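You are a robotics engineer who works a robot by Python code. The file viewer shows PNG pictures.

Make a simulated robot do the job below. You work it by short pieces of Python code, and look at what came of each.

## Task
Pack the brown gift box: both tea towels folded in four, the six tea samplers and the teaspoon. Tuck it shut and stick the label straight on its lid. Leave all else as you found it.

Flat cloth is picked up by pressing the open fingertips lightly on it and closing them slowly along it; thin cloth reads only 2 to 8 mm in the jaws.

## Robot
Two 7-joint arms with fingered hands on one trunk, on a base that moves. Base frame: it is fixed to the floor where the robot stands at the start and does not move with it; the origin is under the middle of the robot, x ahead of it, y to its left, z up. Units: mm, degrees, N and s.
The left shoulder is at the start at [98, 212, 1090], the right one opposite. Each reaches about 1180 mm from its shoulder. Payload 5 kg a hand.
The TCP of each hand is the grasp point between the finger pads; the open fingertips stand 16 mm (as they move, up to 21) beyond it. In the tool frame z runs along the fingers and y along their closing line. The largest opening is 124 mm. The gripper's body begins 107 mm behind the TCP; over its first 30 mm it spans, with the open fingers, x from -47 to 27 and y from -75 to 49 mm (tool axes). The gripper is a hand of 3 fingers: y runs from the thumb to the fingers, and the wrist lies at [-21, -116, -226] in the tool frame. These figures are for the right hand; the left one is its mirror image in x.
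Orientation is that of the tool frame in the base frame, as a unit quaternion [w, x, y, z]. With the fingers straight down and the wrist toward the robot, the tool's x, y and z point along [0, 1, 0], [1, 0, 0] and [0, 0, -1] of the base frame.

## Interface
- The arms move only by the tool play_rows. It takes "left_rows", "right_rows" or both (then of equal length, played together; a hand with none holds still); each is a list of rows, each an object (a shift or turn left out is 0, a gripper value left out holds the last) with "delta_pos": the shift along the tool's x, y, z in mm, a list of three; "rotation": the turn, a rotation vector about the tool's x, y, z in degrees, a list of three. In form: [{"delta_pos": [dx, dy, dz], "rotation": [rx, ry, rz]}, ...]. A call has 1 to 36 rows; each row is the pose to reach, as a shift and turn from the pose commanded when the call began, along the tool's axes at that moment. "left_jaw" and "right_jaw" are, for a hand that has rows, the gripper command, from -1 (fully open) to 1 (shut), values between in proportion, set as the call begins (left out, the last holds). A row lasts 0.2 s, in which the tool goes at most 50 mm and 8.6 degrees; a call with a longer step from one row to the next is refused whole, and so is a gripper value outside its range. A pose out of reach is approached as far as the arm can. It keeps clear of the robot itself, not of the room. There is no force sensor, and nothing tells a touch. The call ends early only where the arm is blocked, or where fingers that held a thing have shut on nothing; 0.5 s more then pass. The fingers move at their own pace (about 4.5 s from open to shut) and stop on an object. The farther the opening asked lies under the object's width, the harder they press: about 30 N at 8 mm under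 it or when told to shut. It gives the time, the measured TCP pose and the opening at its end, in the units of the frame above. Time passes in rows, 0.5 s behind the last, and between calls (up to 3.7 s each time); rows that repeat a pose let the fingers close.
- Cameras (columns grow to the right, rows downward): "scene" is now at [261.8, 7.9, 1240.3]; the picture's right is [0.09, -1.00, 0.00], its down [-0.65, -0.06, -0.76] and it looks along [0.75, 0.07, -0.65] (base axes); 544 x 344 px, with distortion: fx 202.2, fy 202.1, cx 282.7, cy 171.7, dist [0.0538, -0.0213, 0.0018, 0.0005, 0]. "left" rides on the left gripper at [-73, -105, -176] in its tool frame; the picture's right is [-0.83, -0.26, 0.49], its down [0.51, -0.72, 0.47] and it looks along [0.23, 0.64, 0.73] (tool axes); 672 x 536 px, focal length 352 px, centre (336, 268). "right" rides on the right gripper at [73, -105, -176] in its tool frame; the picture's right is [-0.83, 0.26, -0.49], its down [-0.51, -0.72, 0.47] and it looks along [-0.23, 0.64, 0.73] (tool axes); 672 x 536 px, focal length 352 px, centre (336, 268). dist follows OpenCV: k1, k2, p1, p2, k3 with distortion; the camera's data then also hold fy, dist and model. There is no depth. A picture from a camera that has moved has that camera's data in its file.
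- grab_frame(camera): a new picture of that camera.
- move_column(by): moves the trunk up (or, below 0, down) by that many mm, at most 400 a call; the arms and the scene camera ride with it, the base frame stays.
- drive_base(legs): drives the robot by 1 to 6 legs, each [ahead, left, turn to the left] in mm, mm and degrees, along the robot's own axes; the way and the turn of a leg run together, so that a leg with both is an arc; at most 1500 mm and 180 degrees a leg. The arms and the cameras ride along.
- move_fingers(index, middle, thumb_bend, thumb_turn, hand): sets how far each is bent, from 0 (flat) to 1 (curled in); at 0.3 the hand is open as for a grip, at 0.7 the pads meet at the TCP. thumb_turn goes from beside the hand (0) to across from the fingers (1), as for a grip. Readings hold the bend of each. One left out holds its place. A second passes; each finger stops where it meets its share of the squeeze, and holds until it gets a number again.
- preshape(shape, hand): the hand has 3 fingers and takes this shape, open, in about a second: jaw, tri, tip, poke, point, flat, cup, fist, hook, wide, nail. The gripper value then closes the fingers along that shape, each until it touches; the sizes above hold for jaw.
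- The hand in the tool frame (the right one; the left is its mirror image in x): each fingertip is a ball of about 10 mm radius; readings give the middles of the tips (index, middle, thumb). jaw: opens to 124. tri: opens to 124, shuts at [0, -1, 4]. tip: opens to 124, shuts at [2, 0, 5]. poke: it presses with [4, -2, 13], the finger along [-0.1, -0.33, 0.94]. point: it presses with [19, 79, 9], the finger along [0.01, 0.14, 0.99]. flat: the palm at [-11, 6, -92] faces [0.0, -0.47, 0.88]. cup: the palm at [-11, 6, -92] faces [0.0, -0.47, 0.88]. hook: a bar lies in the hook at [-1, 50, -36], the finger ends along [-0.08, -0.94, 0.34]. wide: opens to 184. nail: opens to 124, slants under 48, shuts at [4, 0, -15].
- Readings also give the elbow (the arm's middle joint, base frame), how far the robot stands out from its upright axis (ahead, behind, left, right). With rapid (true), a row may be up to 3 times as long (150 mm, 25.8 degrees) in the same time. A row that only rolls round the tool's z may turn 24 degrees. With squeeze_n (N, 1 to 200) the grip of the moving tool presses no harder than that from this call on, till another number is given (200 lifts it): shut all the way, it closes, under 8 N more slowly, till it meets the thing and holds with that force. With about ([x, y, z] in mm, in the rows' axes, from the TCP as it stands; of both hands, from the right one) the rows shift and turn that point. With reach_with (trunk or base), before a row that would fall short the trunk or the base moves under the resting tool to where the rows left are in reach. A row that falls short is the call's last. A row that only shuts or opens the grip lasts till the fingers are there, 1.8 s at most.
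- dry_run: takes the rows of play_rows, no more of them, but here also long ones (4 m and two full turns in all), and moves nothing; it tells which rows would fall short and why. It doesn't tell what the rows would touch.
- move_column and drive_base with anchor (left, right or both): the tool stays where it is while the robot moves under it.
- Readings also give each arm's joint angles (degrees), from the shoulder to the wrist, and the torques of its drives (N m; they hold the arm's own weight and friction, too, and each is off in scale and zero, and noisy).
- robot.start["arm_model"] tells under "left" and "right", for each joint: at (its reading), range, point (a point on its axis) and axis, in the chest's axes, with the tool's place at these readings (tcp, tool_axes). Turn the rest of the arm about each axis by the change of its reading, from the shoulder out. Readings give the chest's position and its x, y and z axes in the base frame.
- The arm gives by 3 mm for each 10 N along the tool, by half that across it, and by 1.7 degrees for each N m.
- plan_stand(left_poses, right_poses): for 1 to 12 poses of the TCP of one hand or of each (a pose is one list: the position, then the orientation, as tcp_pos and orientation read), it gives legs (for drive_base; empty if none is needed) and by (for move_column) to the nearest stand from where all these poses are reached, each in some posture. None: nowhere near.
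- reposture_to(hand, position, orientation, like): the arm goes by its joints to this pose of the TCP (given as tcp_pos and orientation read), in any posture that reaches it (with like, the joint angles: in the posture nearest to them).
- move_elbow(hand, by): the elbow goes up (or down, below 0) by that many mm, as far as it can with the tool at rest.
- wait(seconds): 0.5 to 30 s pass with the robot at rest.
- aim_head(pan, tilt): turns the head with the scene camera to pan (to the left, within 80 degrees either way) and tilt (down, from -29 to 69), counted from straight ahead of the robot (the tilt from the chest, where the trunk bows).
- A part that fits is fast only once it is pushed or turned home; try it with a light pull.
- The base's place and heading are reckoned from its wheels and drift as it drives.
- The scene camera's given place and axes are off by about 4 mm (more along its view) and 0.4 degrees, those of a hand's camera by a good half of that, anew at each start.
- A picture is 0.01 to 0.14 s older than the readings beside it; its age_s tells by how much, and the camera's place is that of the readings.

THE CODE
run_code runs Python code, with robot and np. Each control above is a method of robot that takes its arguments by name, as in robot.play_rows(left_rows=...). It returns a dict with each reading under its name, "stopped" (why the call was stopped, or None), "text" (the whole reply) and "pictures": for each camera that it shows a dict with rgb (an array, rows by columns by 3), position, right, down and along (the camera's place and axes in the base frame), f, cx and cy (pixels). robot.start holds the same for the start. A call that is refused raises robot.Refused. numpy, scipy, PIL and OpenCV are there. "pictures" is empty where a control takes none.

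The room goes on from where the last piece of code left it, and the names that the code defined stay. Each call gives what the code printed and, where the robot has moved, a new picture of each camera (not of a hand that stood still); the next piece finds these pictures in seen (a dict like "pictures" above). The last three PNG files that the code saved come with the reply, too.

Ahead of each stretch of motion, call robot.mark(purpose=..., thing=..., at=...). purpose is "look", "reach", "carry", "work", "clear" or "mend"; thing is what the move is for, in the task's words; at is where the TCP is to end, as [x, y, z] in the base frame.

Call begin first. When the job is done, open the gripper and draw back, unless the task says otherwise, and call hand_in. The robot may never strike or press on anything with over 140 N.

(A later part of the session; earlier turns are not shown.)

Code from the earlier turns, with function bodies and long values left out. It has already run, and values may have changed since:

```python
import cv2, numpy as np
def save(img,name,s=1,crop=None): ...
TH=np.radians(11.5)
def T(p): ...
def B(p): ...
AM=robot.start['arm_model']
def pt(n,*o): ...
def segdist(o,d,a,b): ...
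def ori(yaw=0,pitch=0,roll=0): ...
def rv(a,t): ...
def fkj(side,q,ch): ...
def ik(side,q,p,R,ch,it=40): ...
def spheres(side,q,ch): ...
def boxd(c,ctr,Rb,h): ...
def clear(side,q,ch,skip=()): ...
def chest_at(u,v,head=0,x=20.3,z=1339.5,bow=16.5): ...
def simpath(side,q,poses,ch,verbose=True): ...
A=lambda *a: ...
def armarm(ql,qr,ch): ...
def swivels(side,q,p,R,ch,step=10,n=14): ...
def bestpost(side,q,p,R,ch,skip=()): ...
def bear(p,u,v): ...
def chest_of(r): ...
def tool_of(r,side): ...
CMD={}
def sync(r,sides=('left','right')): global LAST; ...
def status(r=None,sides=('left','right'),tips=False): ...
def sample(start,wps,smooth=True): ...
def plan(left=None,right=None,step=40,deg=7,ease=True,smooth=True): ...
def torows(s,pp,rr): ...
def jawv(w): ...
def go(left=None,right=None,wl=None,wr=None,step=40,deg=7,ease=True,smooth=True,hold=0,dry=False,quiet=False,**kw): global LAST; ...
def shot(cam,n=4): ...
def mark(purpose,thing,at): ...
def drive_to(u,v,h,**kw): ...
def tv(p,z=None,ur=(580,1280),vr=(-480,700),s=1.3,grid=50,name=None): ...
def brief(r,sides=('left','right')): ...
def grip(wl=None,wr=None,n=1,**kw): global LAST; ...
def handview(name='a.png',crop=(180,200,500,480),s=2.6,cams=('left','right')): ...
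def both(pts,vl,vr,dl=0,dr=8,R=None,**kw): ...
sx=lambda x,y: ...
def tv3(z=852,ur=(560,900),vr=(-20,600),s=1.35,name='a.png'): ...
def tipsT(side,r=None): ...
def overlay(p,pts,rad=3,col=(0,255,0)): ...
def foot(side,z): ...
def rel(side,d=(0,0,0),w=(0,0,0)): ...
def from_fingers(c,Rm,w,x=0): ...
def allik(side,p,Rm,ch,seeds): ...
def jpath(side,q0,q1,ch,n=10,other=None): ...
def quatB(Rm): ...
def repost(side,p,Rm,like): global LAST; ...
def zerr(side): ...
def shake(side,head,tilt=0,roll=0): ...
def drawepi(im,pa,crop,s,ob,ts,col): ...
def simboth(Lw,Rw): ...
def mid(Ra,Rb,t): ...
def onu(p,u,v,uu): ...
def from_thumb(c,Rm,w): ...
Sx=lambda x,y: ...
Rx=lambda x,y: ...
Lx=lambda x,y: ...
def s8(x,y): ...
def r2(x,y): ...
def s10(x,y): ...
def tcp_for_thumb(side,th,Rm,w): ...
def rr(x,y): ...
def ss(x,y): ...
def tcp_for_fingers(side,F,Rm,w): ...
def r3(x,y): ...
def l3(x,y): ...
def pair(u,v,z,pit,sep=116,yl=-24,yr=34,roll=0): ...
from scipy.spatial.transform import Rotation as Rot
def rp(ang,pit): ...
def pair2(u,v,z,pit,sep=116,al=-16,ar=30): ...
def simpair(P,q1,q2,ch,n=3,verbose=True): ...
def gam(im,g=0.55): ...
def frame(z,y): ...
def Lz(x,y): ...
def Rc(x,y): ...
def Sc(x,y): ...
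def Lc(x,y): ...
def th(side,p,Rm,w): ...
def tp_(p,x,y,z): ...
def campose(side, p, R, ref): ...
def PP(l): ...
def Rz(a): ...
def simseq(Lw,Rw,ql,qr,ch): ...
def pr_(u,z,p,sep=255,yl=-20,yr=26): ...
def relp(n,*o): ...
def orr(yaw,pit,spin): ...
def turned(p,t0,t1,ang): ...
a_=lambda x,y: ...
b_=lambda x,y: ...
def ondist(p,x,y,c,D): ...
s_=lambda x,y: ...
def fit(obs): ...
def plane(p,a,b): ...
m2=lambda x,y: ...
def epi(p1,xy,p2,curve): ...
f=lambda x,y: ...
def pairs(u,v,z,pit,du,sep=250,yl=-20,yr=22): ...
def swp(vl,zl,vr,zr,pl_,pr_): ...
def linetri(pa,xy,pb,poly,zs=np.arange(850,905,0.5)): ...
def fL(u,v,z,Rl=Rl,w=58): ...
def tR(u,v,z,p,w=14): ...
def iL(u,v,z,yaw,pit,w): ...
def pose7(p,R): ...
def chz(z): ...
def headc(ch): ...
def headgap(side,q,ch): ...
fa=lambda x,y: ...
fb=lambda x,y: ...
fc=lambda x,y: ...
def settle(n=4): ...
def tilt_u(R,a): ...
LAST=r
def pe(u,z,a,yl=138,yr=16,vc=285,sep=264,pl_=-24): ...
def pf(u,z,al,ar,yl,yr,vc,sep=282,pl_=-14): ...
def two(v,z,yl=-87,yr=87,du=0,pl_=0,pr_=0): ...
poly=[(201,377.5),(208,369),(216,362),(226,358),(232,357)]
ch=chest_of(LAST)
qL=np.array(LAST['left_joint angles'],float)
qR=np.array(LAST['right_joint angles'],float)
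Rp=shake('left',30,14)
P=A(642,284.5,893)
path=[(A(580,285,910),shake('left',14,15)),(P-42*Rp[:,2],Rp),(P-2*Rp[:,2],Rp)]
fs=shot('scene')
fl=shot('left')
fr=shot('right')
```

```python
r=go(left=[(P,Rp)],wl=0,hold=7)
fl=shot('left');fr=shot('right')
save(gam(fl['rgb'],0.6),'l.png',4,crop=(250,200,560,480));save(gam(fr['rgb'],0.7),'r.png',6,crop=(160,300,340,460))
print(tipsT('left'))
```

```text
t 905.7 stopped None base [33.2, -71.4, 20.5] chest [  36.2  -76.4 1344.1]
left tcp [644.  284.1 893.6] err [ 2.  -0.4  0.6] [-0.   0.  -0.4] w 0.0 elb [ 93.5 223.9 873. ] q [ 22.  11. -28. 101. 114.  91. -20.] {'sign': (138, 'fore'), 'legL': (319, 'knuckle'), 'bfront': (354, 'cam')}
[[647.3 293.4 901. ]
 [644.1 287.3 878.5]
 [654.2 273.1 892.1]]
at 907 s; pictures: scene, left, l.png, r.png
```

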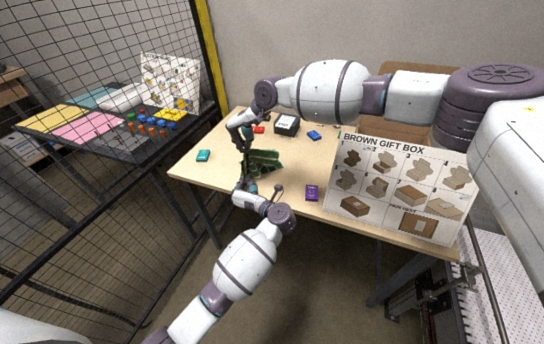

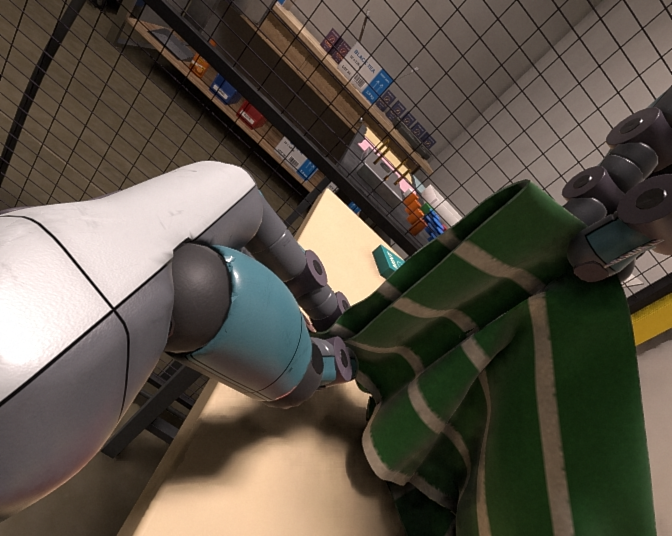

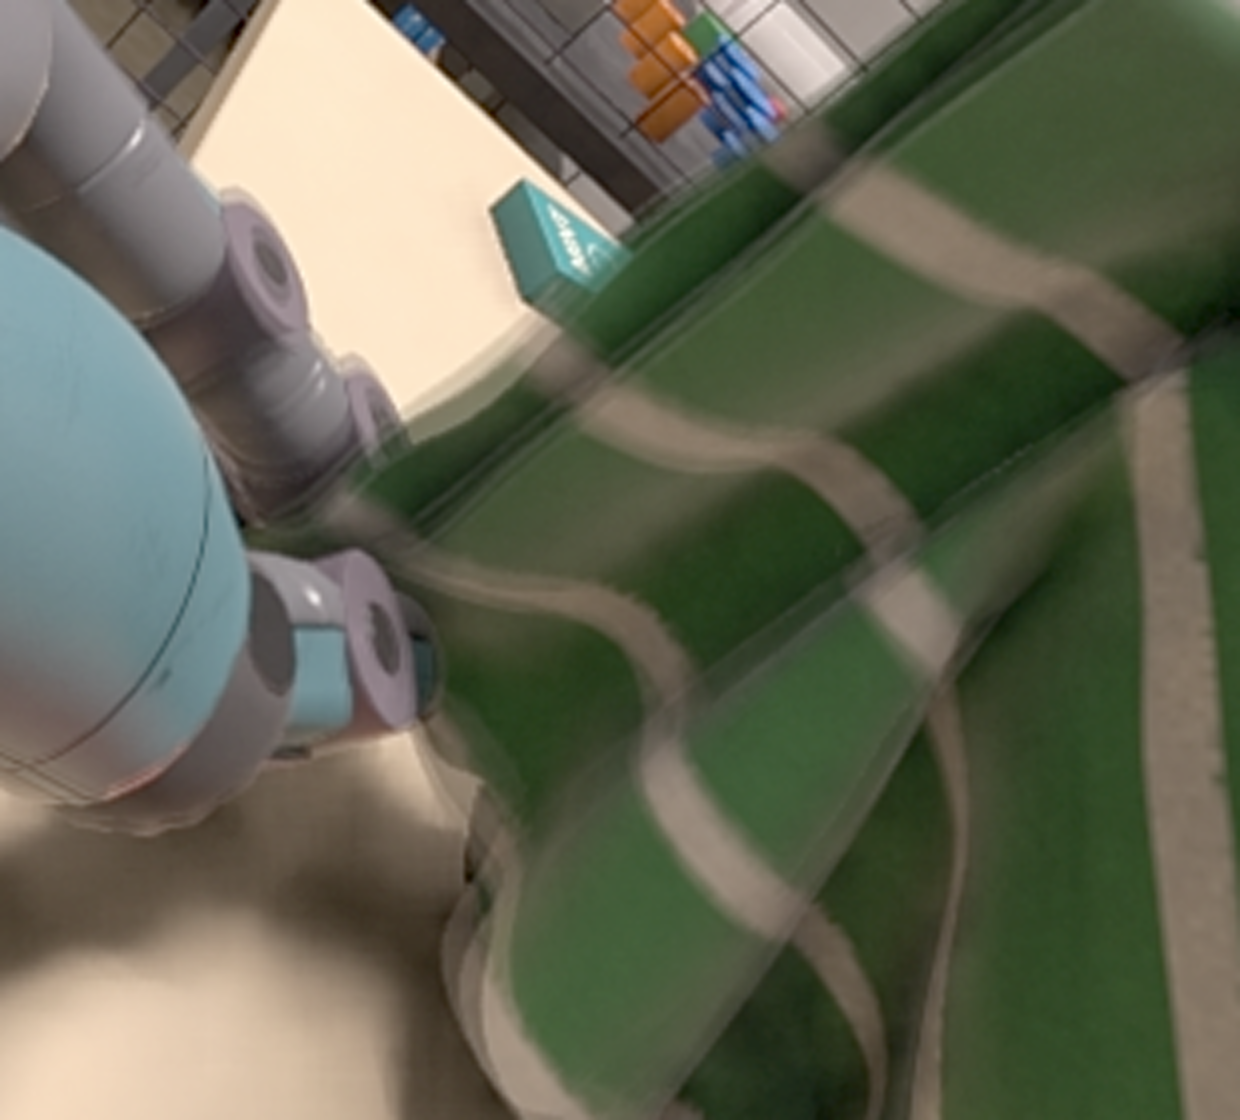

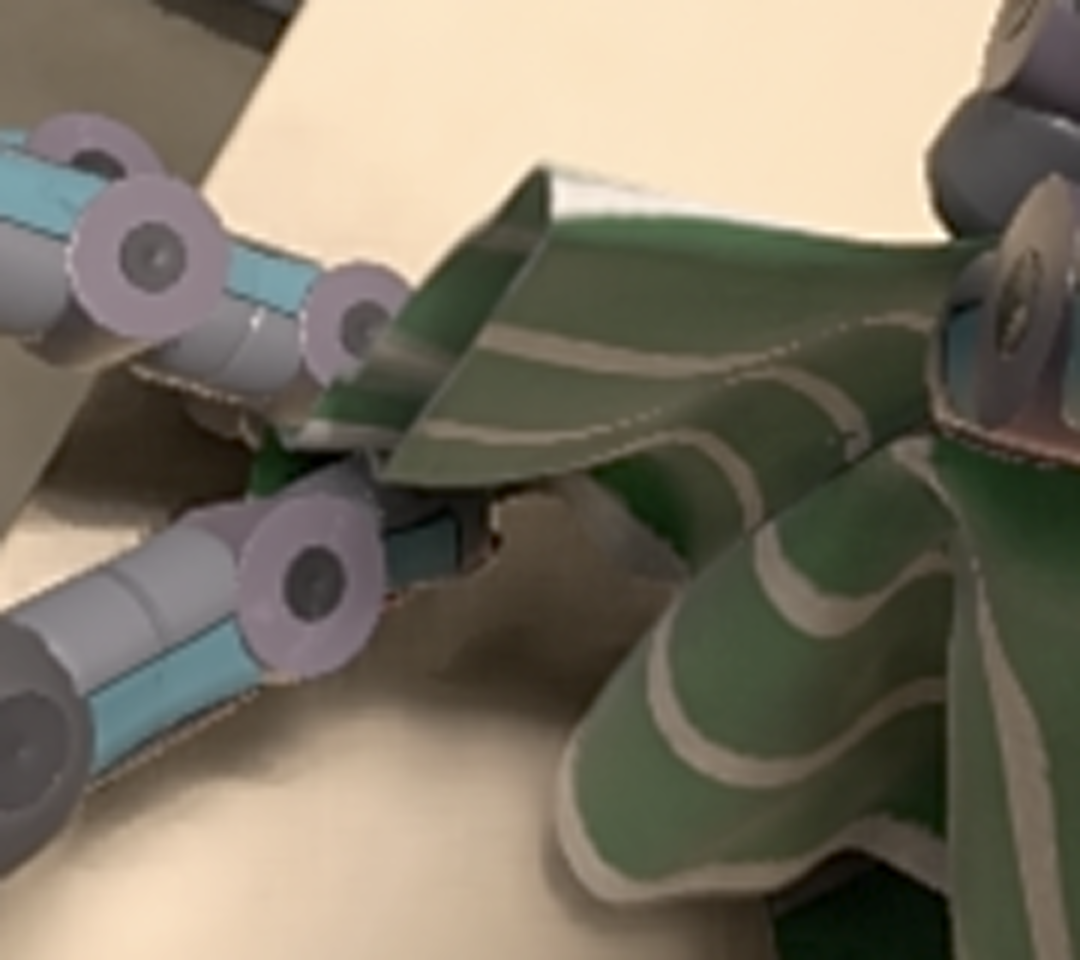

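```python
ch=chest_of(LAST)
qL=np.array(LAST['left_joint angles'],float); qR=np.array(LAST['right_joint angles'],float)
pL0,RL0=CMD['left']; pR0,RR0=CMD['right']
rel=RL0.T@(pR0-pL0); print('rel',rel)
def both(Lp,RL,RR,relv): return ((Lp,RL),(Lp+RL@relv,RR))
for RLf,RRf,zf in ((ori(-15,25),shake('right',80,10),1330),(ori(-15,25),shake('right',75,25),1330),(ori(-5,25),shake('right',85,25),1300)):
    Pp=[]
    for t,pp in ((.2,A(665,290,985)),(.45,A(690,300,1090)),(.72,A(715,310,1210)),(1,A(735,320,zf))):
        Pp.append(both(pp,mid(RL0,RLf,t),mid(RR0,RRf,t),rel*(1-t)+t*A(-124,0,48)))
    for a,b in Pp: print(np.round(a[0]),np.round(b[0]),np.round(np.linalg.norm(a[0]-b[0])))
    simpair(Pp,qL,qR,ch,n=4); print()
```

```text
rel [-136.9  -20.6    3.6]
[665. 290. 985.] [ 729.  249. 1098.] 136.0
[ 690.  300. 1090.] [ 757.  209. 1161.] 134.0
[ 715.  310. 1210.] [ 755.  184. 1223.] 133.0
[ 735.  320. 1330.] [ 723.  195. 1286.] 133.0
[ 697.  269. 1041.] err 0 gap 148 L [ 24  24 -31 114 123  82 -43] R [106  19 -97  80 108 -35  -5] {'table': (58, 'lthumb')}
[ 724.  254. 1125.] err 0 gap 157 L [ 32  43 -30 125 149  69 -70] R [107  29 -98  89 107 -19  20] {}
[ 735.  247. 1217.] err 38 gap 170 L [ 142   64 -146  123  162   47  -37] R [ 136   22 -139  102  134   25   45] {'fence': (50, 'lelbow')}
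[ 729.  257. 1308.] err 88 gap 186 L [ 152   54 -146   98  162   -8  -45] R [ 146   12 -146  114  162   50   61] {'fence': (56, 'lelbow')}

[665. 290. 985.] [ 729.  249. 1098.] 136.0
[ 690.  300. 1090.] [ 757.  209. 1161.] 134.0
[ 715.  310. 1210.] [ 755.  184. 1223.] 133.0
[ 735.  320. 1330.] [ 723.  195. 1286.] 133.0
[ 697.  269. 1041.] err 0 gap 148 L [ 24  24 -31 114 123  82 -43] R [ 109   18 -100   82  104  -34    2] {'table': (58, 'lthumb')}
[ 724.  254. 1125.] err 0 gap 154 L [ 32  43 -30 125 149  69 -70] R [ 116   26 -108   91   89  -18   44] {}
[ 735.  247. 1217.] err 38 gap 154 L [ 142   64 -146  123  162   47  -37] R [104  34 -90 104  42 -34 105] {'fence': (50, 'lelbow')}
[ 729.  257. 1308.] err 88 gap 172 L [ 152   54 -146   98  162   -8  -45] R [ 96  29 -76 115  24 -65 140] {'fence': (56, 'lelbow')}

[665. 290. 985.] [ 732.  253. 1097.] 136.0
[ 690.  300. 1090.] [ 766.  216. 1161.] 134.0
[ 715.  310. 1210.] [ 771.  191. 1224.] 133.0
[ 735.  320. 1300.] [ 744.  195. 1256.] 133.0
[ 699.  271. 1041.] err 0 gap 148 L [ 25  22 -31 114 123  84 -45] R [108  17 -98  79 107 -37  -3] {'table': (59, 'lthumb')}
[ 728.  258. 1125.] err 0 gap 153 L [ 32  39 -29 125 149  74 -73] R [ 111   25 -101   86  104  -24   24] {}
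[ 743.  250. 1217.] err 236 gap 154 L [ 140   63 -146  125  161   56  -35] R [ 115   32 -103   97   59  -20   95] {'fence': (60, 'lelbow')}
[ 740.  257. 1278.] err 110 gap 177 L [ 149   57 -146  105  161    8  -45] R [ 97  33 -80 110  30 -48 134] {'fence': (57, 'lelbow')}
at 907 s; pictures: none, as the robot has not moved
```

```python
pT=A(735,320,1330); RT=ori(-15,25)
seen_=[]
rng=np.random.default_rng(0); lo,hi=np.array(AM['left']['range']).T
for i in range(60):
    q,e=ik('left',lo+(hi-lo)*rng.random(7),pT,RT,ch,it=150)
    if e<1: seen_.append(q)
for q in sorted(seen_,key=lambda q:(np.sign(q[5]),q[0]))[::2]: print(np.round(q).astype(int),np.round(fkj('left',q,ch)[2][3]),list(clear('left',q,ch).items())[0])
print()
simpath('left',qL,[(A(650,330,960),shake('left',0,20)),(A(660,360,1020),mid(shake('left',-25,20),ori(-30,60),.5)),(A(690,360,1120),ori(-30,55)),(A(715,340,1230),ori(-22,38)),(pT,RT)],ch)
```

```text
[-65 113  97 107  76 -45  24] [ 166.  591. 1378.] ('fence', (49, 'elbow'))
[ -9 136  17 107 105  -5  24] [ 143.  487. 1642.] ('fence', (183, 'elbow'))
[ -8 139  13 107 142  -2 -11] [ 147.  469. 1660.] ('fence', (207, 'elbow'))
[  -7  141   12  107 -146   -2  -82] [ 150.  458. 1670.] ('fence', (221, 'elbow'))
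[  68   14   10  107   37 -102  -12] [ 383.  317. 1081.] ('table', (235, 'elbow'))
[ 72  48 -22 107  62 -74  12] [ 252.  527. 1184.] ('fence', (113, 'elbow'))
[ 92  63 -53 107  71 -56  20] [ 192.  582. 1300.] ('fence', (58, 'elbow'))
[ 132   67 -105  107   79  -37   27] [ 153.  588. 1430.] ('fence', (52, 'elbow'))
[ 155   61 -134  107   85  -25   30] [ 140.  566. 1514.] ('fence', (74, 'elbow'))
[ 162   57 -145  107   88  -19   31] [ 138.  548. 1554.] ('fence', (96, 'elbow'))
[ 162  -14  145  107  -69  -60 -116] [ 318.   90. 1713.] ('fence', (285, 'fore'))
[ -25  119   46  107  -95   25 -150] [ 140.  566. 1515.] ('fence', (74, 'elbow'))
[ -8 139  13 107 -40   2 170] [ 147.  469. 1660.] ('fence', (207, 'elbow'))
[ -8 139  13 107 -40   2 170] [ 147.  469. 1660.] ('fence', (207, 'elbow'))
[ -8 139  13 107 -40   2 171] [ 147.  469. 1660.] ('fence', (207, 'elbow'))
[ -7 141  11 107  53   2  80] [ 151.  454. 1673.] ('fence', (227, 'elbow'))
[  67   17    7  107 -140  100  170] [ 372.  339. 1082.] ('table', (244, 'elbow'))
[  72   49  -22  107 -118   73 -168] [ 251.  528. 1185.] ('fence', (112, 'elbow'))
[  73   -4   25  107 -163  112  148] [ 440.  183. 1110.] ('table', (223, 'elbow'))
[  83   59  -41  107 -112   62 -162] [ 210.  570. 1259.] ('fence', (70, 'elbow'))
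[ 153   61 -132  107  -96   26 -150] [ 141.  568. 1509.] ('fence', (72, 'elbow'))
[161 -15 144 107 112  62  65] [ 325.   79. 1706.] ('fence', (285, 'fore'))
[162 -13 146 107 110  59  64] [ 315.   94. 1716.] ('fence', (285, 'fore'))

left [650. 330. 960.] err 0 q [ 18.  32. -22. 119. 145.  70. -36.] elb [ 30. 381. 926.] {'table': (107, 'knuckle'), 'fence': (259, 'elbow'), 'legL': (263, 'knuckle')}
left [ 660.  360. 1020.] err 0 q [ 14.  56. -16. 111. 120.  14. -27.] elb [ -15.  527. 1064.] {'fence': (113, 'elbow'), 'table': (153, 'thumb'), 'legL': (261, 'palm')}
left [ 690.  360. 1120.] err 0 q [ 26.  46.   0. 105. 108. -33. -53.] elb [  62.  491. 1019.] {'fence': (141, 'fore'), 'table': (253, 'thumb'), 'legL': (320, 'wrist')}
left [ 715.  340. 1230.] err 0 q [ 52.  62. -22. 111.  73. -39.   1.] elb [ 121.  572. 1166.] {'fence': (68, 'elbow'), 'table': (392, 'thumb'), 'sign': (427, 'knuckle')}
left [ 735.  320. 1330.] err 0 q [ 76.  54. -30. 107.  65. -68.  15.] elb [ 231.  550. 1218.] {'fence': (90, 'elbow'), 'table': (440, 'elbow'), 'sign': (452, 'knuckle')}
at 907 s; pictures: none, as the robot has not moved
```

```python
Rrel=RL0.T@Rot.from_euler('z',22,degrees=True).as_matrix()@RR0   # relative turn as it would be with the cloth flat (ridge bent by ~20)
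Lp=[(A(655,315,960),shake('left',2,22)),(A(665,345,1030),mid(shake('left',-22,22),ori(-28,58),.5)),(A(690,350,1125),ori(-28,50)),(A(715,335,1230),ori(-20,36)),(A(735,320,1330),ori(-15,25))]
RRs=[ori(75,0,6),mid(ori(45,0),shake('right',65,20),.45),shake('right',62,32,22),shake('right',70,25,14),shake('right',75,20,10)]
Pp=[]
for (p,R),RR,t in zip(Lp,RRs,(.3,.6,1,1,1)):
    rv=rel*(1-t)+t*A(-124,0,48)
    Pp.append(((p,R),(p+R@rv,RR)))
    print(np.round(p),np.round(p+R@rv),'twist vs rigid',np.round(np.degrees(Rot.from_matrix((R@Rrel).T@RR).as_rotvec())))
simpair(Pp,qL,qR,ch,n=5);
```

```text
[655. 315. 960.] [ 721.  303. 1077.] twist vs rigid [-2. -2.  6.]
[ 665.  345. 1030.] [ 679.  230. 1095.] twist vs rigid [14. -2. 22.]
[ 690.  350. 1125.] [ 664.  223. 1094.] twist vs rigid [ 14. -22.  57.]
[ 715.  335. 1230.] [ 699.  209. 1191.] twist vs rigid [  9. -13.  37.]
[ 735.  320. 1330.] [ 723.  195. 1286.] twist vs rigid [ 6. -7. 23.]
Traceback (most recent call last):
  File "code439", line 9, in <module>
    simpair(Pp,qL,qR,ch,n=5);
    ~~~~~~~^^^^^^^^^^^^^^^^^
  File "code152", line 14, in simpair
    out=ik(side,q,pp,RRr,ch); q=out[0]; e=max(e,np.max(np.abs(out[1]))) ; qs.append(q)
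  File "code12", line 22, in ik
    tcp,Rt,pts,J=fkj(side,q,ch)
                 ~~~^^^^^^^^^^^
  File "code12", line 14, in fkj
    Ri=rv(a,np.radians(q[i]-m['at'][i])); t=R@(p-Ri@p)+t; R=R@Ri
TypeError: 'numpy.ndarray' object is not callable
at 907 s; pictures: none, as the robot has not moved
```

```python
def rv(a,t):
    a=np.asarray(a,float); a=a/np.linalg.norm(a); K=np.array([[0,-a[2],a[1]],[a[2],0,-a[0]],[-a[1],a[0],0]])
    return np.eye(3)+np.sin(t)*K+(1-np.cos(t))*K@K
print(fkj('left',qL,ch)[0],fkj('right',qR,ch)[0])
RRs=[ori(75,0,6),mid(ori(45,0),shake('right',65,20,-25),.45),shake('right',62,28,-22),shake('right',70,22,-16),shake('right',75,18,-10)]
Pp=[]
for (p,R),RR,t in zip(Lp,RRs,(.3,.6,1,1,1)):
    rl=rel*(1-t)+t*A(-124,0,48)
    Pp.append(((p,R),(p+R@rl,RR)))
    print(np.round(p),np.round(p+R@rl),'twist vs rigid',np.round(np.degrees(Rot.from_matrix((R@Rrel).T@RR).as_rotvec())))
simpair(Pp,qL,qR,ch,n=5);
```

```text
[644.2 284.1 893.5] [ 684.7  284.5 1025.8]
[655. 315. 960.] [ 721.  303. 1077.] twist vs rigid [-2. -2.  6.]
[ 665.  345. 1030.] [ 679.  230. 1095.] twist vs rigid [11. -4. 11.]
[ 690.  350. 1125.] [ 664.  223. 1094.] twist vs rigid [ 19. -11.  14.]
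[ 715.  335. 1230.] [ 699.  209. 1191.] twist vs rigid [11. -7.  7.]
[ 735.  320. 1330.] [ 723.  195. 1286.] twist vs rigid [ 7. -4.  3.]
[ 688.  309. 1019.] err 0 gap 149 L [ 19  28 -23 119 144  74 -39] R [ 109    7 -101   70  106  -45   -5] {'table': (54, 'lthumb')}
[ 672.  287. 1063.] err 0 gap 152 L [ 18  59 -22 115 133  22 -38] R [ 104   25 -100  109   24  -49  105] {}
[ 677.  287. 1110.] err 0 gap 166 L [ 33  64 -19 108 118 -16 -51] R [ 79  23 -88 116 -14 -74 140] {'fence': (68, 'lelbow')}
[ 707.  272. 1211.] err 0 gap 171 L [ 74  72 -51 112  69 -29  16] R [ 85  29 -81 117  -4 -62 142] {'fence': (34, 'lelbow')}
[ 729.  257. 1308.] err 0 gap 171 L [ 90  62 -51 107  71 -57  20] R [ 91  31 -76 116   9 -57 142] {'fence': (41, 'lelbow')}
at 907 s; pictures: none, as the robot has not moved
```

```python
Lp=[(A(660,300,960),shake('left',2,22)),(A(685,315,1030),mid(shake('left',-22,22),ori(-28,58),.5)),(A(715,315,1130),ori(-28,50)),(A(735,305,1235),ori(-20,36)),(A(745,300,1330),ori(-15,25))]
RRs=[ori(75,0,8),mid(ori(48,0),shake('right',68,20,-25),.45),shake('right',64,28,-22),shake('right',70,22,-16),shake('right',75,18,-10)]
Pp=[]
for (p,R),RR,t in zip(Lp,RRs,(.3,.6,1,1,1)):
    rl=rel*(1-t)+t*A(-124,0,48)
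    Pp.append(((p,R),(p+R@rl,RR)))
simpair(Pp,qL,qR,ch,n=5)
mark('work','green tea towel (lift, folded lengthwise)',Pp[-1][0][0])
r=go(left=[a for a,b in Pp[:3]],right=[b for a,b in Pp[:3]],step=30,deg=6)
fs=shot('scene');fl=shot('left');fr=shot('right')
save(fs['rgb'],'s.png',5,crop=(170,50,370,220));save(gam(fl['rgb'],0.7),'l.png',1.5);save(gam(fr['rgb'],0.7),'r.png',1.5)
```

```text
[ 693.  294. 1019.] err 0 gap 149 L [ 20  27 -24 119 143  75 -40] R [ 108    8 -100   70  108  -46   -8] {'table': (54, 'lthumb')}
[ 692.  257. 1063.] err 0 gap 158 L [ 24  57 -28 114 137  25 -44] R [102  30 -98 109  28 -43  98] {}
[ 702.  252. 1115.] err 0 gap 166 L [ 52  69 -43 108 130  -6 -58] R [ 75  28 -81 116 -13 -66 135] {'fence': (51, 'lelbow')}
[ 727.  242. 1216.] err 7 gap 173 L [ 150   62 -146  111  163    8  -57] R [ 80  31 -75 117  -2 -59 137] {'fence': (35, 'lelbow')}
[ 739.  237. 1308.] err 82 gap 179 L [ 153   52 -146   99  163   -6  -44] R [ 86  33 -70 116  11 -55 137] {}
!!! t: 912.7
left_tcp_pos: [639.9, 450.8, 1130.8]
left_orientation: [0.34, 0.727, 0.542, 0.25]
left_gripper_width: 0.0
left_shape: jaw
left_bend: [0.7, 0.72, 0.7, 1.0]
left_fingertips: [[-8.6, 2.8, 4.2], [15.5, -0.4, 3.9], [0.9, -12.2, 3.9]]
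left_joint angles: [51.6, 68.2, -42.7, 107.9, 127.2, -7.0, -55.1]
left_joint torques: [23.48, 23.57, 18.58, 5.05, 0.03, 0.73, 0.01]
left_elbow: [-31.1, 593.0, 1191.9]
right_tcp_pos: [638.7, 321.7, 1100.6]
right_orientation: [-0.234, 0.563, 0.646, 0.459]
right_gripper_width: 0.0
right_shape: jaw
right_bend: [0.7, 0.72, 0.7, 1.0]
right_fingertips: [[7.6, 4.6, 4.
t 912.7 stopped None base [33.2, -71.4, 20.5] chest [  -52.    628.3 -1189.6]
left tcp [ 601.1  932.3 -812.9] err [ -113.9   617.3 -1942.9] [-134.   -83.2  -18.9] w 0.0 elb [  564.7   337.4 -1157.8] q [ 52.  68. -43. 108. 127.  -7. -55.] {'floor': (745, 'thumb'), 'wall': (752, 'thumb'), 'fence': (825, 'thumb')}
right tcp [ 476.   948.8 -771.9] err [ -213.2   760.6 -1871.1] [-134.3  -82.5  -18.3] w 0.0 elb [-155.3 1031.7 -739.3] q [ 73.  28. -78. 116. -13. -65. 132.] {'floor': (555, 'elbow'), 'fence': (661, 'elbow'), 'legL': (869, 'thumb')}
Traceback (most recent call last):
  File "code441", line 9, in <module>
    r=go(left=[a for a,b in Pp[:3]],right=[b for a,b in Pp[:3]],step=30,deg=6)
  File "code17", line 56, in go
    print('!!!',r['text'][:600]); status(r,list(out)); sync(r,list(out)); raise RuntimeError('move ended early')
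                                                                          ^^^^^^^^^^^^^^^^^^^^^^^^^^^^^^^^^^^^^^
RuntimeError: move ended early
at 913 s; pictures: scene, right, left
```

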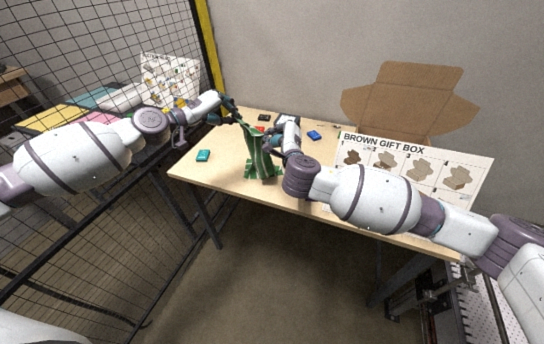

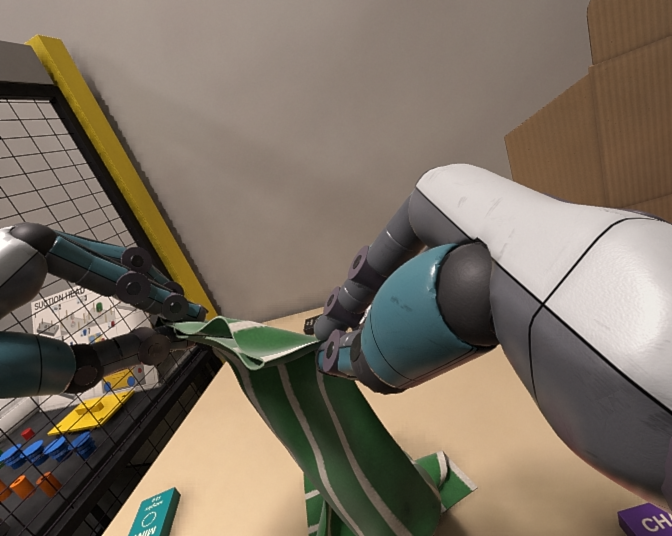

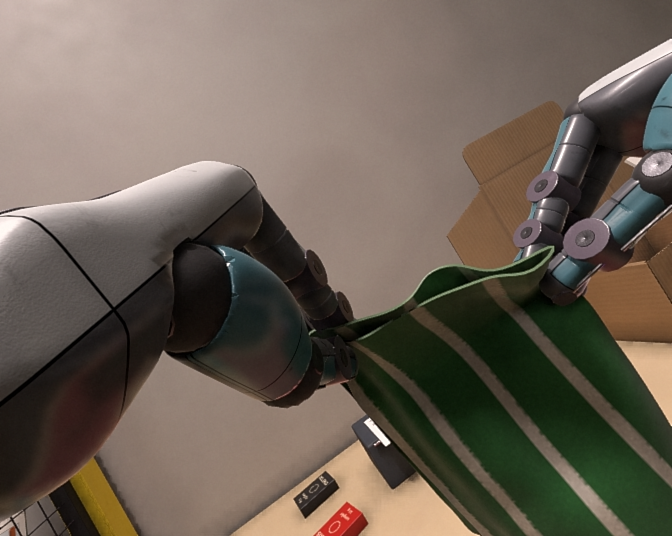

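```python
print(TH)
a_=TH if abs(TH)<1 else np.radians(TH)
RT=Rot.from_euler('z',a_).as_matrix()
CMD['left']=Pp[2][0]; CMD['right']=Pp[2][1]
status(LAST)
# guard against overwriting helpers again
KEEP={k:globals()[k] for k in ['RT','rv','T','B','A','ori','go','mid','shake','pt','tri','ray','proj','save','gam','shot','clear','ik','fkj','plan','sync','status','mark','pair','two','th','tv','corr','avg','sample','grip']}
def chk():
    for k,v in KEEP.items():
        if globals()[k] is not v: print('RESTORED',k); globals()[k]=v
_go=go
def go(*a,**k):
    for kk,v in KEEP.items():
        if kk!='go' and globals()[kk] is not v: globals()[kk]=v; raise RuntimeError('helper overwritten: '+kk)
    return _go(*a,**k)
KEEP['go']=go
```

```text
0.2007128639793479
t 912.7 stopped None base [33.2, -71.4, 20.5] chest [  36.4  -76.3 1343.7]
left tcp [ 716.9  314.2 1130.8] err [ 1.9 -0.8  0.8] [-0.2  0.2 -0.2] w 0.0 elb [  87.7  587.3 1191.9] q [ 52.  68. -43. 108. 127.  -7. -55.] {'fence': (53, 'elbow'), 'legL': (357, 'fore'), 'sign': (382, 'knuckle')}
right tcp [ 690.   187.9 1100.6] err [ 0.8 -0.3  1.5] [0.1 0.1 0.4] w 0.0 elb [ 487.9 -416.8 1106.1] q [ 73.  28. -78. 116. -13. -65. 132.] {'sign': (158, 'knuckle'), 'post': (239, 'elbow'), 'conv': (280, 'elbow')}
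at 913 s; pictures: none, as the robot has not moved
```

```python
ch=chest_of(LAST)
qL=np.array(LAST['left_joint angles'],float); qR=np.array(LAST['right_joint angles'],float)
def sp(u,v,z,pit,cd,yl=-15,hd=70,tl=25,rollf=1.0,sep=125):
    # left pinch at (u,v,z); cloth direction cd (deg from straight down, + = forward)
    d=A(np.sin(np.radians(cd)),0,-np.cos(np.radians(cd)))
    return (A(u,v,z),ori(yl,pit)),(A(u,v-sep,z)+46*d,shake('right',hd,tl,-cd*rollf))
for vL in (340,400):
  for hd,tl in ((70,25),(60,40)):
    print('vL',vL,hd,tl)
    Y=[sp(735,315,1200,28,15,-24,hd,tl),sp(700,(315+vL)/2,1310,25,10,-20,hd,tl),sp(632,vL,1325,28,8,-20,hd,tl),sp(588,vL,1282,22,5,-20,hd,tl),sp(600,vL,1225,12,0,-20,hd,tl),sp(720,vL,1165,-5,-10,-20,hd,tl),sp(830,vL,1110,-14,-22,-20,hd,tl),sp(930,vL,1066,-12,-25,-20,hd,tl),
       sp(850,vL,1052,2,0,-20,hd,tl),sp(750,vL,1015,18,20,-18,hd,tl+5),sp(690,vL,956,32,45,-14,hd,tl+10),sp(657,vL,881,38,75,-12,hd+5,50)]
    simpair(Y,qL,qR,ch,n=4)
```

```text
vL 340 70 25
[ 741.  252. 1178.] err 24 gap 174 L [ 144   61 -142  105  163   -3  -59] R [ 78  29 -74 111  -1 -56 133] {'fence': (35, 'lelbow')}
[ 704.  265. 1287.] err 58 gap 159 L [ 161   64 -143  110   97  -21   15] R [ 85  26 -70 117  11 -70 132] {'fence': (64, 'lelbow')}
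[ 635.  278. 1302.] err 0 gap 160 L [ 168   76 -142  119   91  -28   16] R [ 86  23 -70 124  11 -81 135] {'fence': (37, 'lelbow')}
[ 590.  278. 1259.] err 0 gap 155 L [ 169   81 -143  123   89  -36   16] R [ 82  21 -73 129   6 -87 139] {'fence': (30, 'lelbow')}
[ 600.  278. 1202.] err 0 gap 147 L [ 164   73 -145  120   91  -36   16] R [ 77  22 -75 127   3 -85 142] {'fence': (32, 'lelbow')}
[ 716.  278. 1142.] err 0 gap 136 L [ 145   50 -139   96  112  -40    4] R [ 75  22 -71 112   9 -73 145] {'fence': (56, 'lelbow')}
[ 821.  278. 1089.] err 0 gap 128 L [ 129   35 -132   69  123  -49   -9] R [ 74  20 -68  96  17 -64 145] {}
[ 920.  278. 1045.] err 0 gap 126 L [ 115   23 -125   40  129  -54  -22] R [ 76  15 -68  77  22 -52 140] {'sign': (27, 'rfore')}
[ 850.  278. 1029.] err 0 gap 129 L [ 125   40 -132   76  119  -27   -9] R [ 71  20 -73  87  -2 -45 140] {'sign': (33, 'rfore')}
[758. 278. 993.] err 0 gap 145 L [ 120   60 -127  100   53  -13   45] R [ 68  24 -78  96 -18 -44 136] {'fence': (68, 'lelbow'), 'sign': (54, 'rfore')}
[706. 278. 940.] err 0 gap 151 L [ 69  71 -78 109  -4 -16  81] R [ 66  27 -83  95 -38 -33 132] {'fence': (44, 'lelbow'), 'table': (68, 'rthumb'), 'sign': (67, 'rfore')}
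[679. 278. 875.] err 0 gap 128 L [ 37  66 -50 107 -39 -15 102] R [ 76  27 -94  88 -47 -10 122] {'fence': (48, 'lelbow'), 'table': (29, 'rthumb'), 'sign': (18, 'rfore')}
vL 340 60 40
[ 741.  252. 1178.] err 24 gap 129 L [ 144   61 -142  105  163   -3  -59] R [ 83  23 -74 111  10 -78 124] {'fence': (35, 'lelbow')}
[ 704.  265. 1287.] err 58 gap 96 L [ 161   64 -143  110   97  -21   15] R [ 89  18 -68 114  19 -92 124] {'fence': (64, 'lelbow')}
[ 635.  278. 1302.] err 0 gap 97 L [ 168   76 -142  119   91  -28   16] R [  90   14  -68  120   19 -103  128] {'fence': (37, 'lelbow')}
[ 590.  278. 1259.] err 0 gap 91 L [ 169   81 -143  123   89  -36   16] R [  87   12  -71  124   16 -108  134] {'fence': (30, 'lelbow')}
[ 600.  278. 1202.] err 0 gap 79 L [ 164   73 -145  120   91  -36   16] R [  82   13  -73  123   13 -107  138] {'fence': (32, 'lelbow')}
[ 716.  278. 1142.] err 0 gap 66 L [ 145   50 -139   96  112  -40    4] R [ 78  14 -70 108  14 -95 139] {'fence': (56, 'lelbow')}
[ 821.  278. 1089.] err 0 gap 60 L [ 129   35 -132   69  123  -49   -9] R [ 77  12 -66  91  18 -87 141] {}
[ 920.  278. 1045.] err 0 gap 58 L [ 115   23 -125   40  129  -54  -22] R [ 79   8 -64  73  20 -74 137] {'sign': (58, 'rfore')}
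[ 850.  278. 1029.] err 0 gap 60 L [ 125   40 -132   76  119  -27   -9] R [ 76  15 -74  87   7 -67 132] {'sign': (62, 'rfore')}
[758. 278. 993.] err 0 gap 75 L [ 120   60 -127  100   53  -13   45] R [ 75  20 -83  97  -2 -66 125] {'fence': (68, 'lelbow')}
[706. 278. 940.] err 0 gap 86 L [ 69  71 -78 109  -4 -16  81] R [ 77  23 -93  99 -10 -54 116] {'fence': (44, 'lelbow')}
[679. 278. 875.] err 0 gap 120 L [ 37  66 -50 107 -39 -15 102] R [ 77  26 -97  92 -34 -25 113] {'fence': (48, 'lelbow'), 'table': (29, 'rthumb'), 'sign': (53, 'rfore')}
vL 400 70 25
[ 741.  252. 1178.] err 24 gap 174 L [ 144   61 -142  105  163   -3  -59] R [ 78  29 -74 111  -1 -56 133] {'fence': (35, 'lelbow')}
[ 704.  295. 1287.] err 38 gap 159 L [ 160   66 -142  108  103  -23    6] R [ 86  22 -70 115  10 -71 132] {'fence': (58, 'lelbow')}
[ 635.  338. 1302.] err 0 gap 160 L [ 168   80 -142  113  102  -31    0] R [ 86  15 -71 118   9 -82 135] {'fence': (31, 'lelbow')}
[ 590.  338. 1259.] err 0 gap 155 L [ 169   86 -142  118   97  -39    3] R [ 82  14 -74 122   4 -87 139] {'fence': (27, 'lelbow')}
[ 600.  338. 1202.] err 0 gap 147 L [ 164   78 -145  115   98  -40    3] R [ 78  14 -76 120   2 -86 143] {'fence': (28, 'lelbow')}
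[ 716.  338. 1142.] err 0 gap 136 L [ 145   53 -140   91  116  -42   -6] R [ 76  15 -72 106   7 -74 145] {'fence': (45, 'lelbow')}
[ 821.  338. 1089.] err 0 gap 128 L [ 128   36 -133   64  127  -51  -17] R [ 75  12 -68  90  15 -65 145] {}
[ 920.  338. 1045.] err 0 gap 126 L [ 112   23 -125   30  134  -58  -31] R [ 77   8 -67  70  20 -52 140] {'sign': (42, 'rfore')}
[ 850.  338. 1029.] err 0 gap 129 L [ 123   43 -131   71  126  -30  -20] R [ 73  14 -74  81  -3 -46 141] {'sign': (44, 'rfore')}
[758. 338. 993.] err 0 gap 145 L [ 132   56 -146   95   89   -1   15] R [ 70  17 -80  90 -18 -46 137] {'sign': (54, 'rfore')}
[706. 338. 940.] err 0 gap 152 L [ 60  72 -66 104  14  -9  60] R [ 69  20 -87  89 -37 -36 133] {'fence': (39, 'lelbow'), 'table': (68, 'rthumb'), 'sign': (63, 'rfore')}
[679. 338. 875.] err 0 gap 128 L [ 24  62 -31 102  -7  -4  66] R [ 78  20 -97  83 -46 -13 124] {'fence': (49, 'lelbow'), 'table': (29, 'rthumb'), 'sign': (28, 'rfore')}
vL 400 60 40
[ 741.  252. 1178.] err 24 gap 129 L [ 144   61 -142  105  163   -3  -59] R [ 83  23 -74 111  10 -78 124] {'fence': (35, 'lelbow')}
[ 704.  295. 1287.] err 38 gap 96 L [ 160   66 -142  108  103  -23    6] R [ 90  15 -68 111  18 -92 124] {'fence': (58, 'lelbow')}
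[ 635.  338. 1302.] err 0 gap 97 L [ 168   80 -142  113  102  -31    0] R [  91    7  -69  113   17 -102  128] {'fence': (31, 'lelbow')}
[ 590.  338. 1259.] err 0 gap 91 L [ 169   86 -142  118   97  -39    3] R [  87    6  -72  117   14 -107  134] {'fence': (27, 'lelbow')}
[ 600.  338. 1202.] err 0 gap 79 L [ 164   78 -145  115   98  -40    3] R [  83    6  -74  115   11 -106  138] {'fence': (28, 'lelbow')}
[ 716.  338. 1142.] err 0 gap 66 L [ 145   53 -140   91  116  -42   -6] R [ 80   7 -71 101  13 -95 140] {'fence': (45, 'lelbow')}
[ 821.  338. 1089.] err 0 gap 60 L [ 128   36 -133   64  127  -51  -17] R [ 78   5 -66  84  17 -86 141] {}
[ 920.  338. 1045.] err 0 gap 58 L [ 112   23 -125   30  134  -58  -31] R [ 80   1 -65  64  19 -73 137] {}
[ 850.  338. 1029.] err 0 gap 60 L [ 123   43 -131   71  126  -30  -20] R [ 77   8 -75  79   7 -67 133] {}
[758. 338. 993.] err 0 gap 75 L [ 132   56 -146   95   89   -1   15] R [ 77  13 -84  91  -1 -66 126] {}
[706. 338. 940.] err 0 gap 86 L [ 60  72 -66 104  14  -9  60] R [ 79  16 -94  93  -9 -55 117] {'fence': (39, 'lelbow')}
[679. 338. 875.] err 0 gap 120 L [ 24  62 -31 102  -7  -4  66] R [  79   19 -100   87  -32  -27  115] {'fence': (49, 'lelbow'), 'table': (29, 'rthumb'), 'sign': (50, 'rfore')}
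at 913 s; pictures: none, as the robot has not moved
```

```python
sw=swivels('left',qL,*CMD['left'],ch)
for q in sorted(sw,key=lambda q:q[0]): print(np.round(q).astype(int),np.round(fkj('left',q,ch)[2][3]),list(clear('left',q,ch).items())[0])
def sp(u,v,z,pit,cd,be=25,tl=22,yl=-20,sep=124,zmin=881):
    d=A(np.sin(np.radians(cd)),0,-np.cos(np.radians(cd)))
    pR=A(u,v-sep,z)+46*d; pR[2]=max(pR[2],zmin)
    return (A(u,v,z),ori(yl,pit)),(pR,Rot.from_euler('y',-cd,degrees=True).as_matrix()@shake('right',90-be,tl))
def Ypath(vL):
    return [sp(735,315,1200,32,15,20,24,-22),sp(700,(315+vL)/2,1315,26,10,22),sp(632,vL,1325,28,8),sp(588,vL,1282,22,5),sp(600,vL,1225,12,0),sp(720,vL,1165,-5,-10,28,26),sp(830,vL,1110,-14,-20,32,30),sp(930,vL,1066,-12,-24,34,32),
       sp(850,vL,1052,2,0,24,32),sp(750,vL,1015,18,20,8,32,-18),sp(690,vL,956,32,42,-16,30,-14),sp(657,vL,881,38,72,-48,24,-12)]
q0=min(sw,key=lambda q:abs(fkj('left',q,ch)[2][3][2]-1010))
print(np.round(q0))
for vL in (370,):
    simpair(Ypath(vL),q0,qR,ch,n=4)
print(np.round(Ypath(370)[-1][1][1],2))
```

```text
[ 32  38   0 108  83 -41 -33] [111. 450. 987.] ('fence', (190, 'elbow'))
[ 32  44  -4 108  86 -35 -32] [  99.  481. 1015.] ('fence', (159, 'elbow'))
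[ 32  32   5 108  80 -47 -35] [126. 415. 963.] ('fence', (207, 'fore'))
[ 33  27   9 108  77 -53 -36] [144. 378. 943.] ('fence', (220, 'fore'))
[ 33  49  -9 108  89 -29 -32] [  91.  509. 1045.] ('fence', (131, 'elbow'))
[ 34  21  13 108  74 -59 -38] [164. 340. 928.] ('fence', (227, 'fore'))
[ 35  54 -15 108  93 -23 -32] [  86.  533. 1076.] ('fence', (107, 'elbow'))
[ 36  15  17 108  71 -65 -40] [186. 302. 919.] ('fence', (227, 'fore'))
[ 37  58 -20 108  97 -19 -33] [  83.  551. 1106.] ('fence', (89, 'elbow'))
[ 38  10  21 108  68 -70 -43] [209. 263. 916.] ('fence', (227, 'fore'))
[ 40  62 -26 108 102 -15 -36] [  82.  565. 1132.] ('fence', (75, 'elbow'))
[ 43  64 -31 108 107 -12 -39] [  83.  574. 1154.] ('fence', (66, 'elbow'))
[ 46  66 -36 108 114  -9 -44] [  84.  581. 1170.] ('fence', (59, 'elbow'))
[ 49  68 -39 108 120  -8 -49] [  85.  585. 1182.] ('fence', (55, 'elbow'))
[ 51  68 -42 108 127  -7 -55] [  86.  588. 1192.] ('fence', (52, 'elbow'))
[ 53  69 -45 108 134  -6 -62] [  87.  590. 1199.] ('fence', (50, 'elbow'))
[ 55  70 -47 108 141  -5 -68] [  88.  592. 1205.] ('fence', (48, 'elbow'))
[ 56  70 -49 108 148  -5 -75] [  88.  593. 1210.] ('fence', (47, 'elbow'))
[ 57  71 -51 108 155  -4 -82] [  89.  594. 1214.] ('fence', (46, 'elbow'))
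[ 59  71 -52 108 162  -4 -88] [  90.  595. 1218.] ('fence', (45, 'elbow'))
[ 59  71 -52 108 163  -4 -89] [  90.  595. 1218.] ('fence', (45, 'elbow'))
[ 59  71 -52 108 163  -4 -89] [  90.  595. 1218.] ('fence', (45, 'elbow'))
[ 59  71 -52 108 163  -4 -89] [  90.  595. 1218.] ('fence', (45, 'elbow'))
[ 59  71 -52 108 163  -4 -89] [  90.  595. 1218.] ('fence', (45, 'elbow'))
[ 60  71 -54 108 169  -4 -95] [  90.  596. 1222.] ('fence', (44, 'elbow'))
[ 60  71 -54 108 170  -4 -96] [  90.  596. 1222.] ('fence', (44, 'elbow'))
[ 60  71 -54 108 170  -4 -96] [  90.  596. 1222.] ('fence', (44, 'elbow'))
[ 60  71 -54 108 170  -4 -96] [  90.  596. 1222.] ('fence', (44, 'elbow'))
[ 60  71 -54 108 170  -4 -96] [  90.  596. 1222.] ('fence', (44, 'elbow'))
[ 32.  44.  -4. 108.  86. -35. -32.]
[ 741.  253. 1178.] err 0 gap 169 L [ 52  49 -15 109  65 -55  -1] R [ 73  27 -72 111 -13 -60 140] {}
[ 704.  280. 1292.] err 0 gap 159 L [ 65  53 -16 109  70 -70   5] R [ 80  21 -68 117  -1 -74 137] {}
[ 635.  308. 1302.] err 0 gap 150 L [ 55  61  -6 116  77 -67   5] R [ 80  15 -69 121  -3 -88 138] {'fence': (66, 'lelbow')}
[ 590.  308. 1259.] err 0 gap 147 L [ 47  65  -2 121  79 -68   6] R [ 76  14 -72 125  -6 -93 140] {'fence': (55, 'lelbow')}
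[ 600.  308. 1202.] err 0 gap 142 L [ 52  63 -11 117  76 -75   6] R [ 73  15 -73 123  -5 -89 143] {'fence': (55, 'lelbow')}
[ 716.  308. 1142.] err 0 gap 111 L [ 73  47 -32  94  67 -90  -1] R [ 74  15 -68 108   9 -82 140] {}
[ 822.  308. 1088.] err 0 gap 77 L [ 83  34 -41  66  61 -90 -11] R [ 77  12 -65  89  22 -77 132] {}
[ 921.  308. 1045.] err 0 gap 62 L [ 91  21 -43  36  58 -78 -24] R [ 81   6 -64  67  29 -68 123] {'sign': (51, 'rfore')}
[ 850.  308. 1029.] err 0 gap 74 L [ 72  37 -35  73  62 -72 -12] R [ 72  14 -71  84   2 -55 133] {'sign': (55, 'rfore')}
[758. 308. 993.] err 0 gap 124 L [ 48  50 -25  98  62 -52  -5] R [ 65  21 -75  92 -24 -40 136] {'sign': (62, 'rfore')}
[705. 308. 939.] err 0 gap 155 L [ 26  52 -16 106  55 -29  -1] R [ 60  23 -73  87 -55 -13 138] {'table': (52, 'rfore'), 'sign': (34, 'rfore')}
[679. 308. 881.] err 0 gap 120 L [ 16  50 -14 104  52 -14  -5] R [ 71  23 -83  84 -69   5 126] {'table': (41, 'rthumb'), 'sign': (15, 'rfore')}
[[-1.   0.2  0.2]
 [ 0.3  0.7  0.6]
 [-0.   0.6 -0.8]]
at 913 s; pictures: none, as the robot has not moved
```

```python
mark('work','green tea towel (lift, folded lengthwise)',A(632,355,1325))
r=robot.move_elbow(hand='left',by=-215); LAST=r; status(r,['left'])
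Y=Ypath(355)
r=go(left=[a for a,b in Y[:3]],right=[b for a,b in Y[:3]],step=30,deg=6)
fs=shot('scene');fl=shot('left');fr=shot('right')
save(fs['rgb'],'s.png',4,crop=(120,0,400,230));save(gam(fl['rgb'],0.7),'l.png',1.5);save(gam(fr['rgb'],0.7),'r.png',1.5)
```

```text
t 915.3 stopped None base [33.2, -71.4, 20.5] chest [  36.   -76.3 1344.2]
left tcp [ 717.4  314.1 1130.8] err [ 2.4 -0.9  0.8] [ 0.1  0.4 -0.2] w 0.0 elb [116.1 446.  985.8] q [ 32.  38.   0. 108.  82. -42. -33.] {'fence': (193, 'fore'), 'legL': (329, 'fore'), 'sign': (381, 'knuckle')}
t 918.9 stopped None base [33.2, -71.4, 20.5] chest [  36.9  -76.3 1343.4]
left tcp [ 634.4  354.9 1325.3] err [ 2.4 -0.1  0.3] [-0.   0.4 -0.1] w 0.0 elb [ 171.4  545.9 1138.9] q [ 56.  53.  -2. 117.  72. -75.   4.] {'fence': (94, 'elbow'), 'legL': (470, 'elbow'), 'sign': (502, 'knuckle')}
right tcp [ 638.3  231.5 1280. ] err [-0.1  0.5  0.6] [0.3 0.1 0.1] w 0.0 elb [ 528.5 -315.8 1147. ] q [ 80.  16. -69. 123.  -2. -88. 138.] {'sign': (149, 'elbow'), 'bfront': (301, 'elbow'), 'bright': (308, 'elbow')}
at 921 s; pictures: scene, right, left, s.png, l.png, r.png
```

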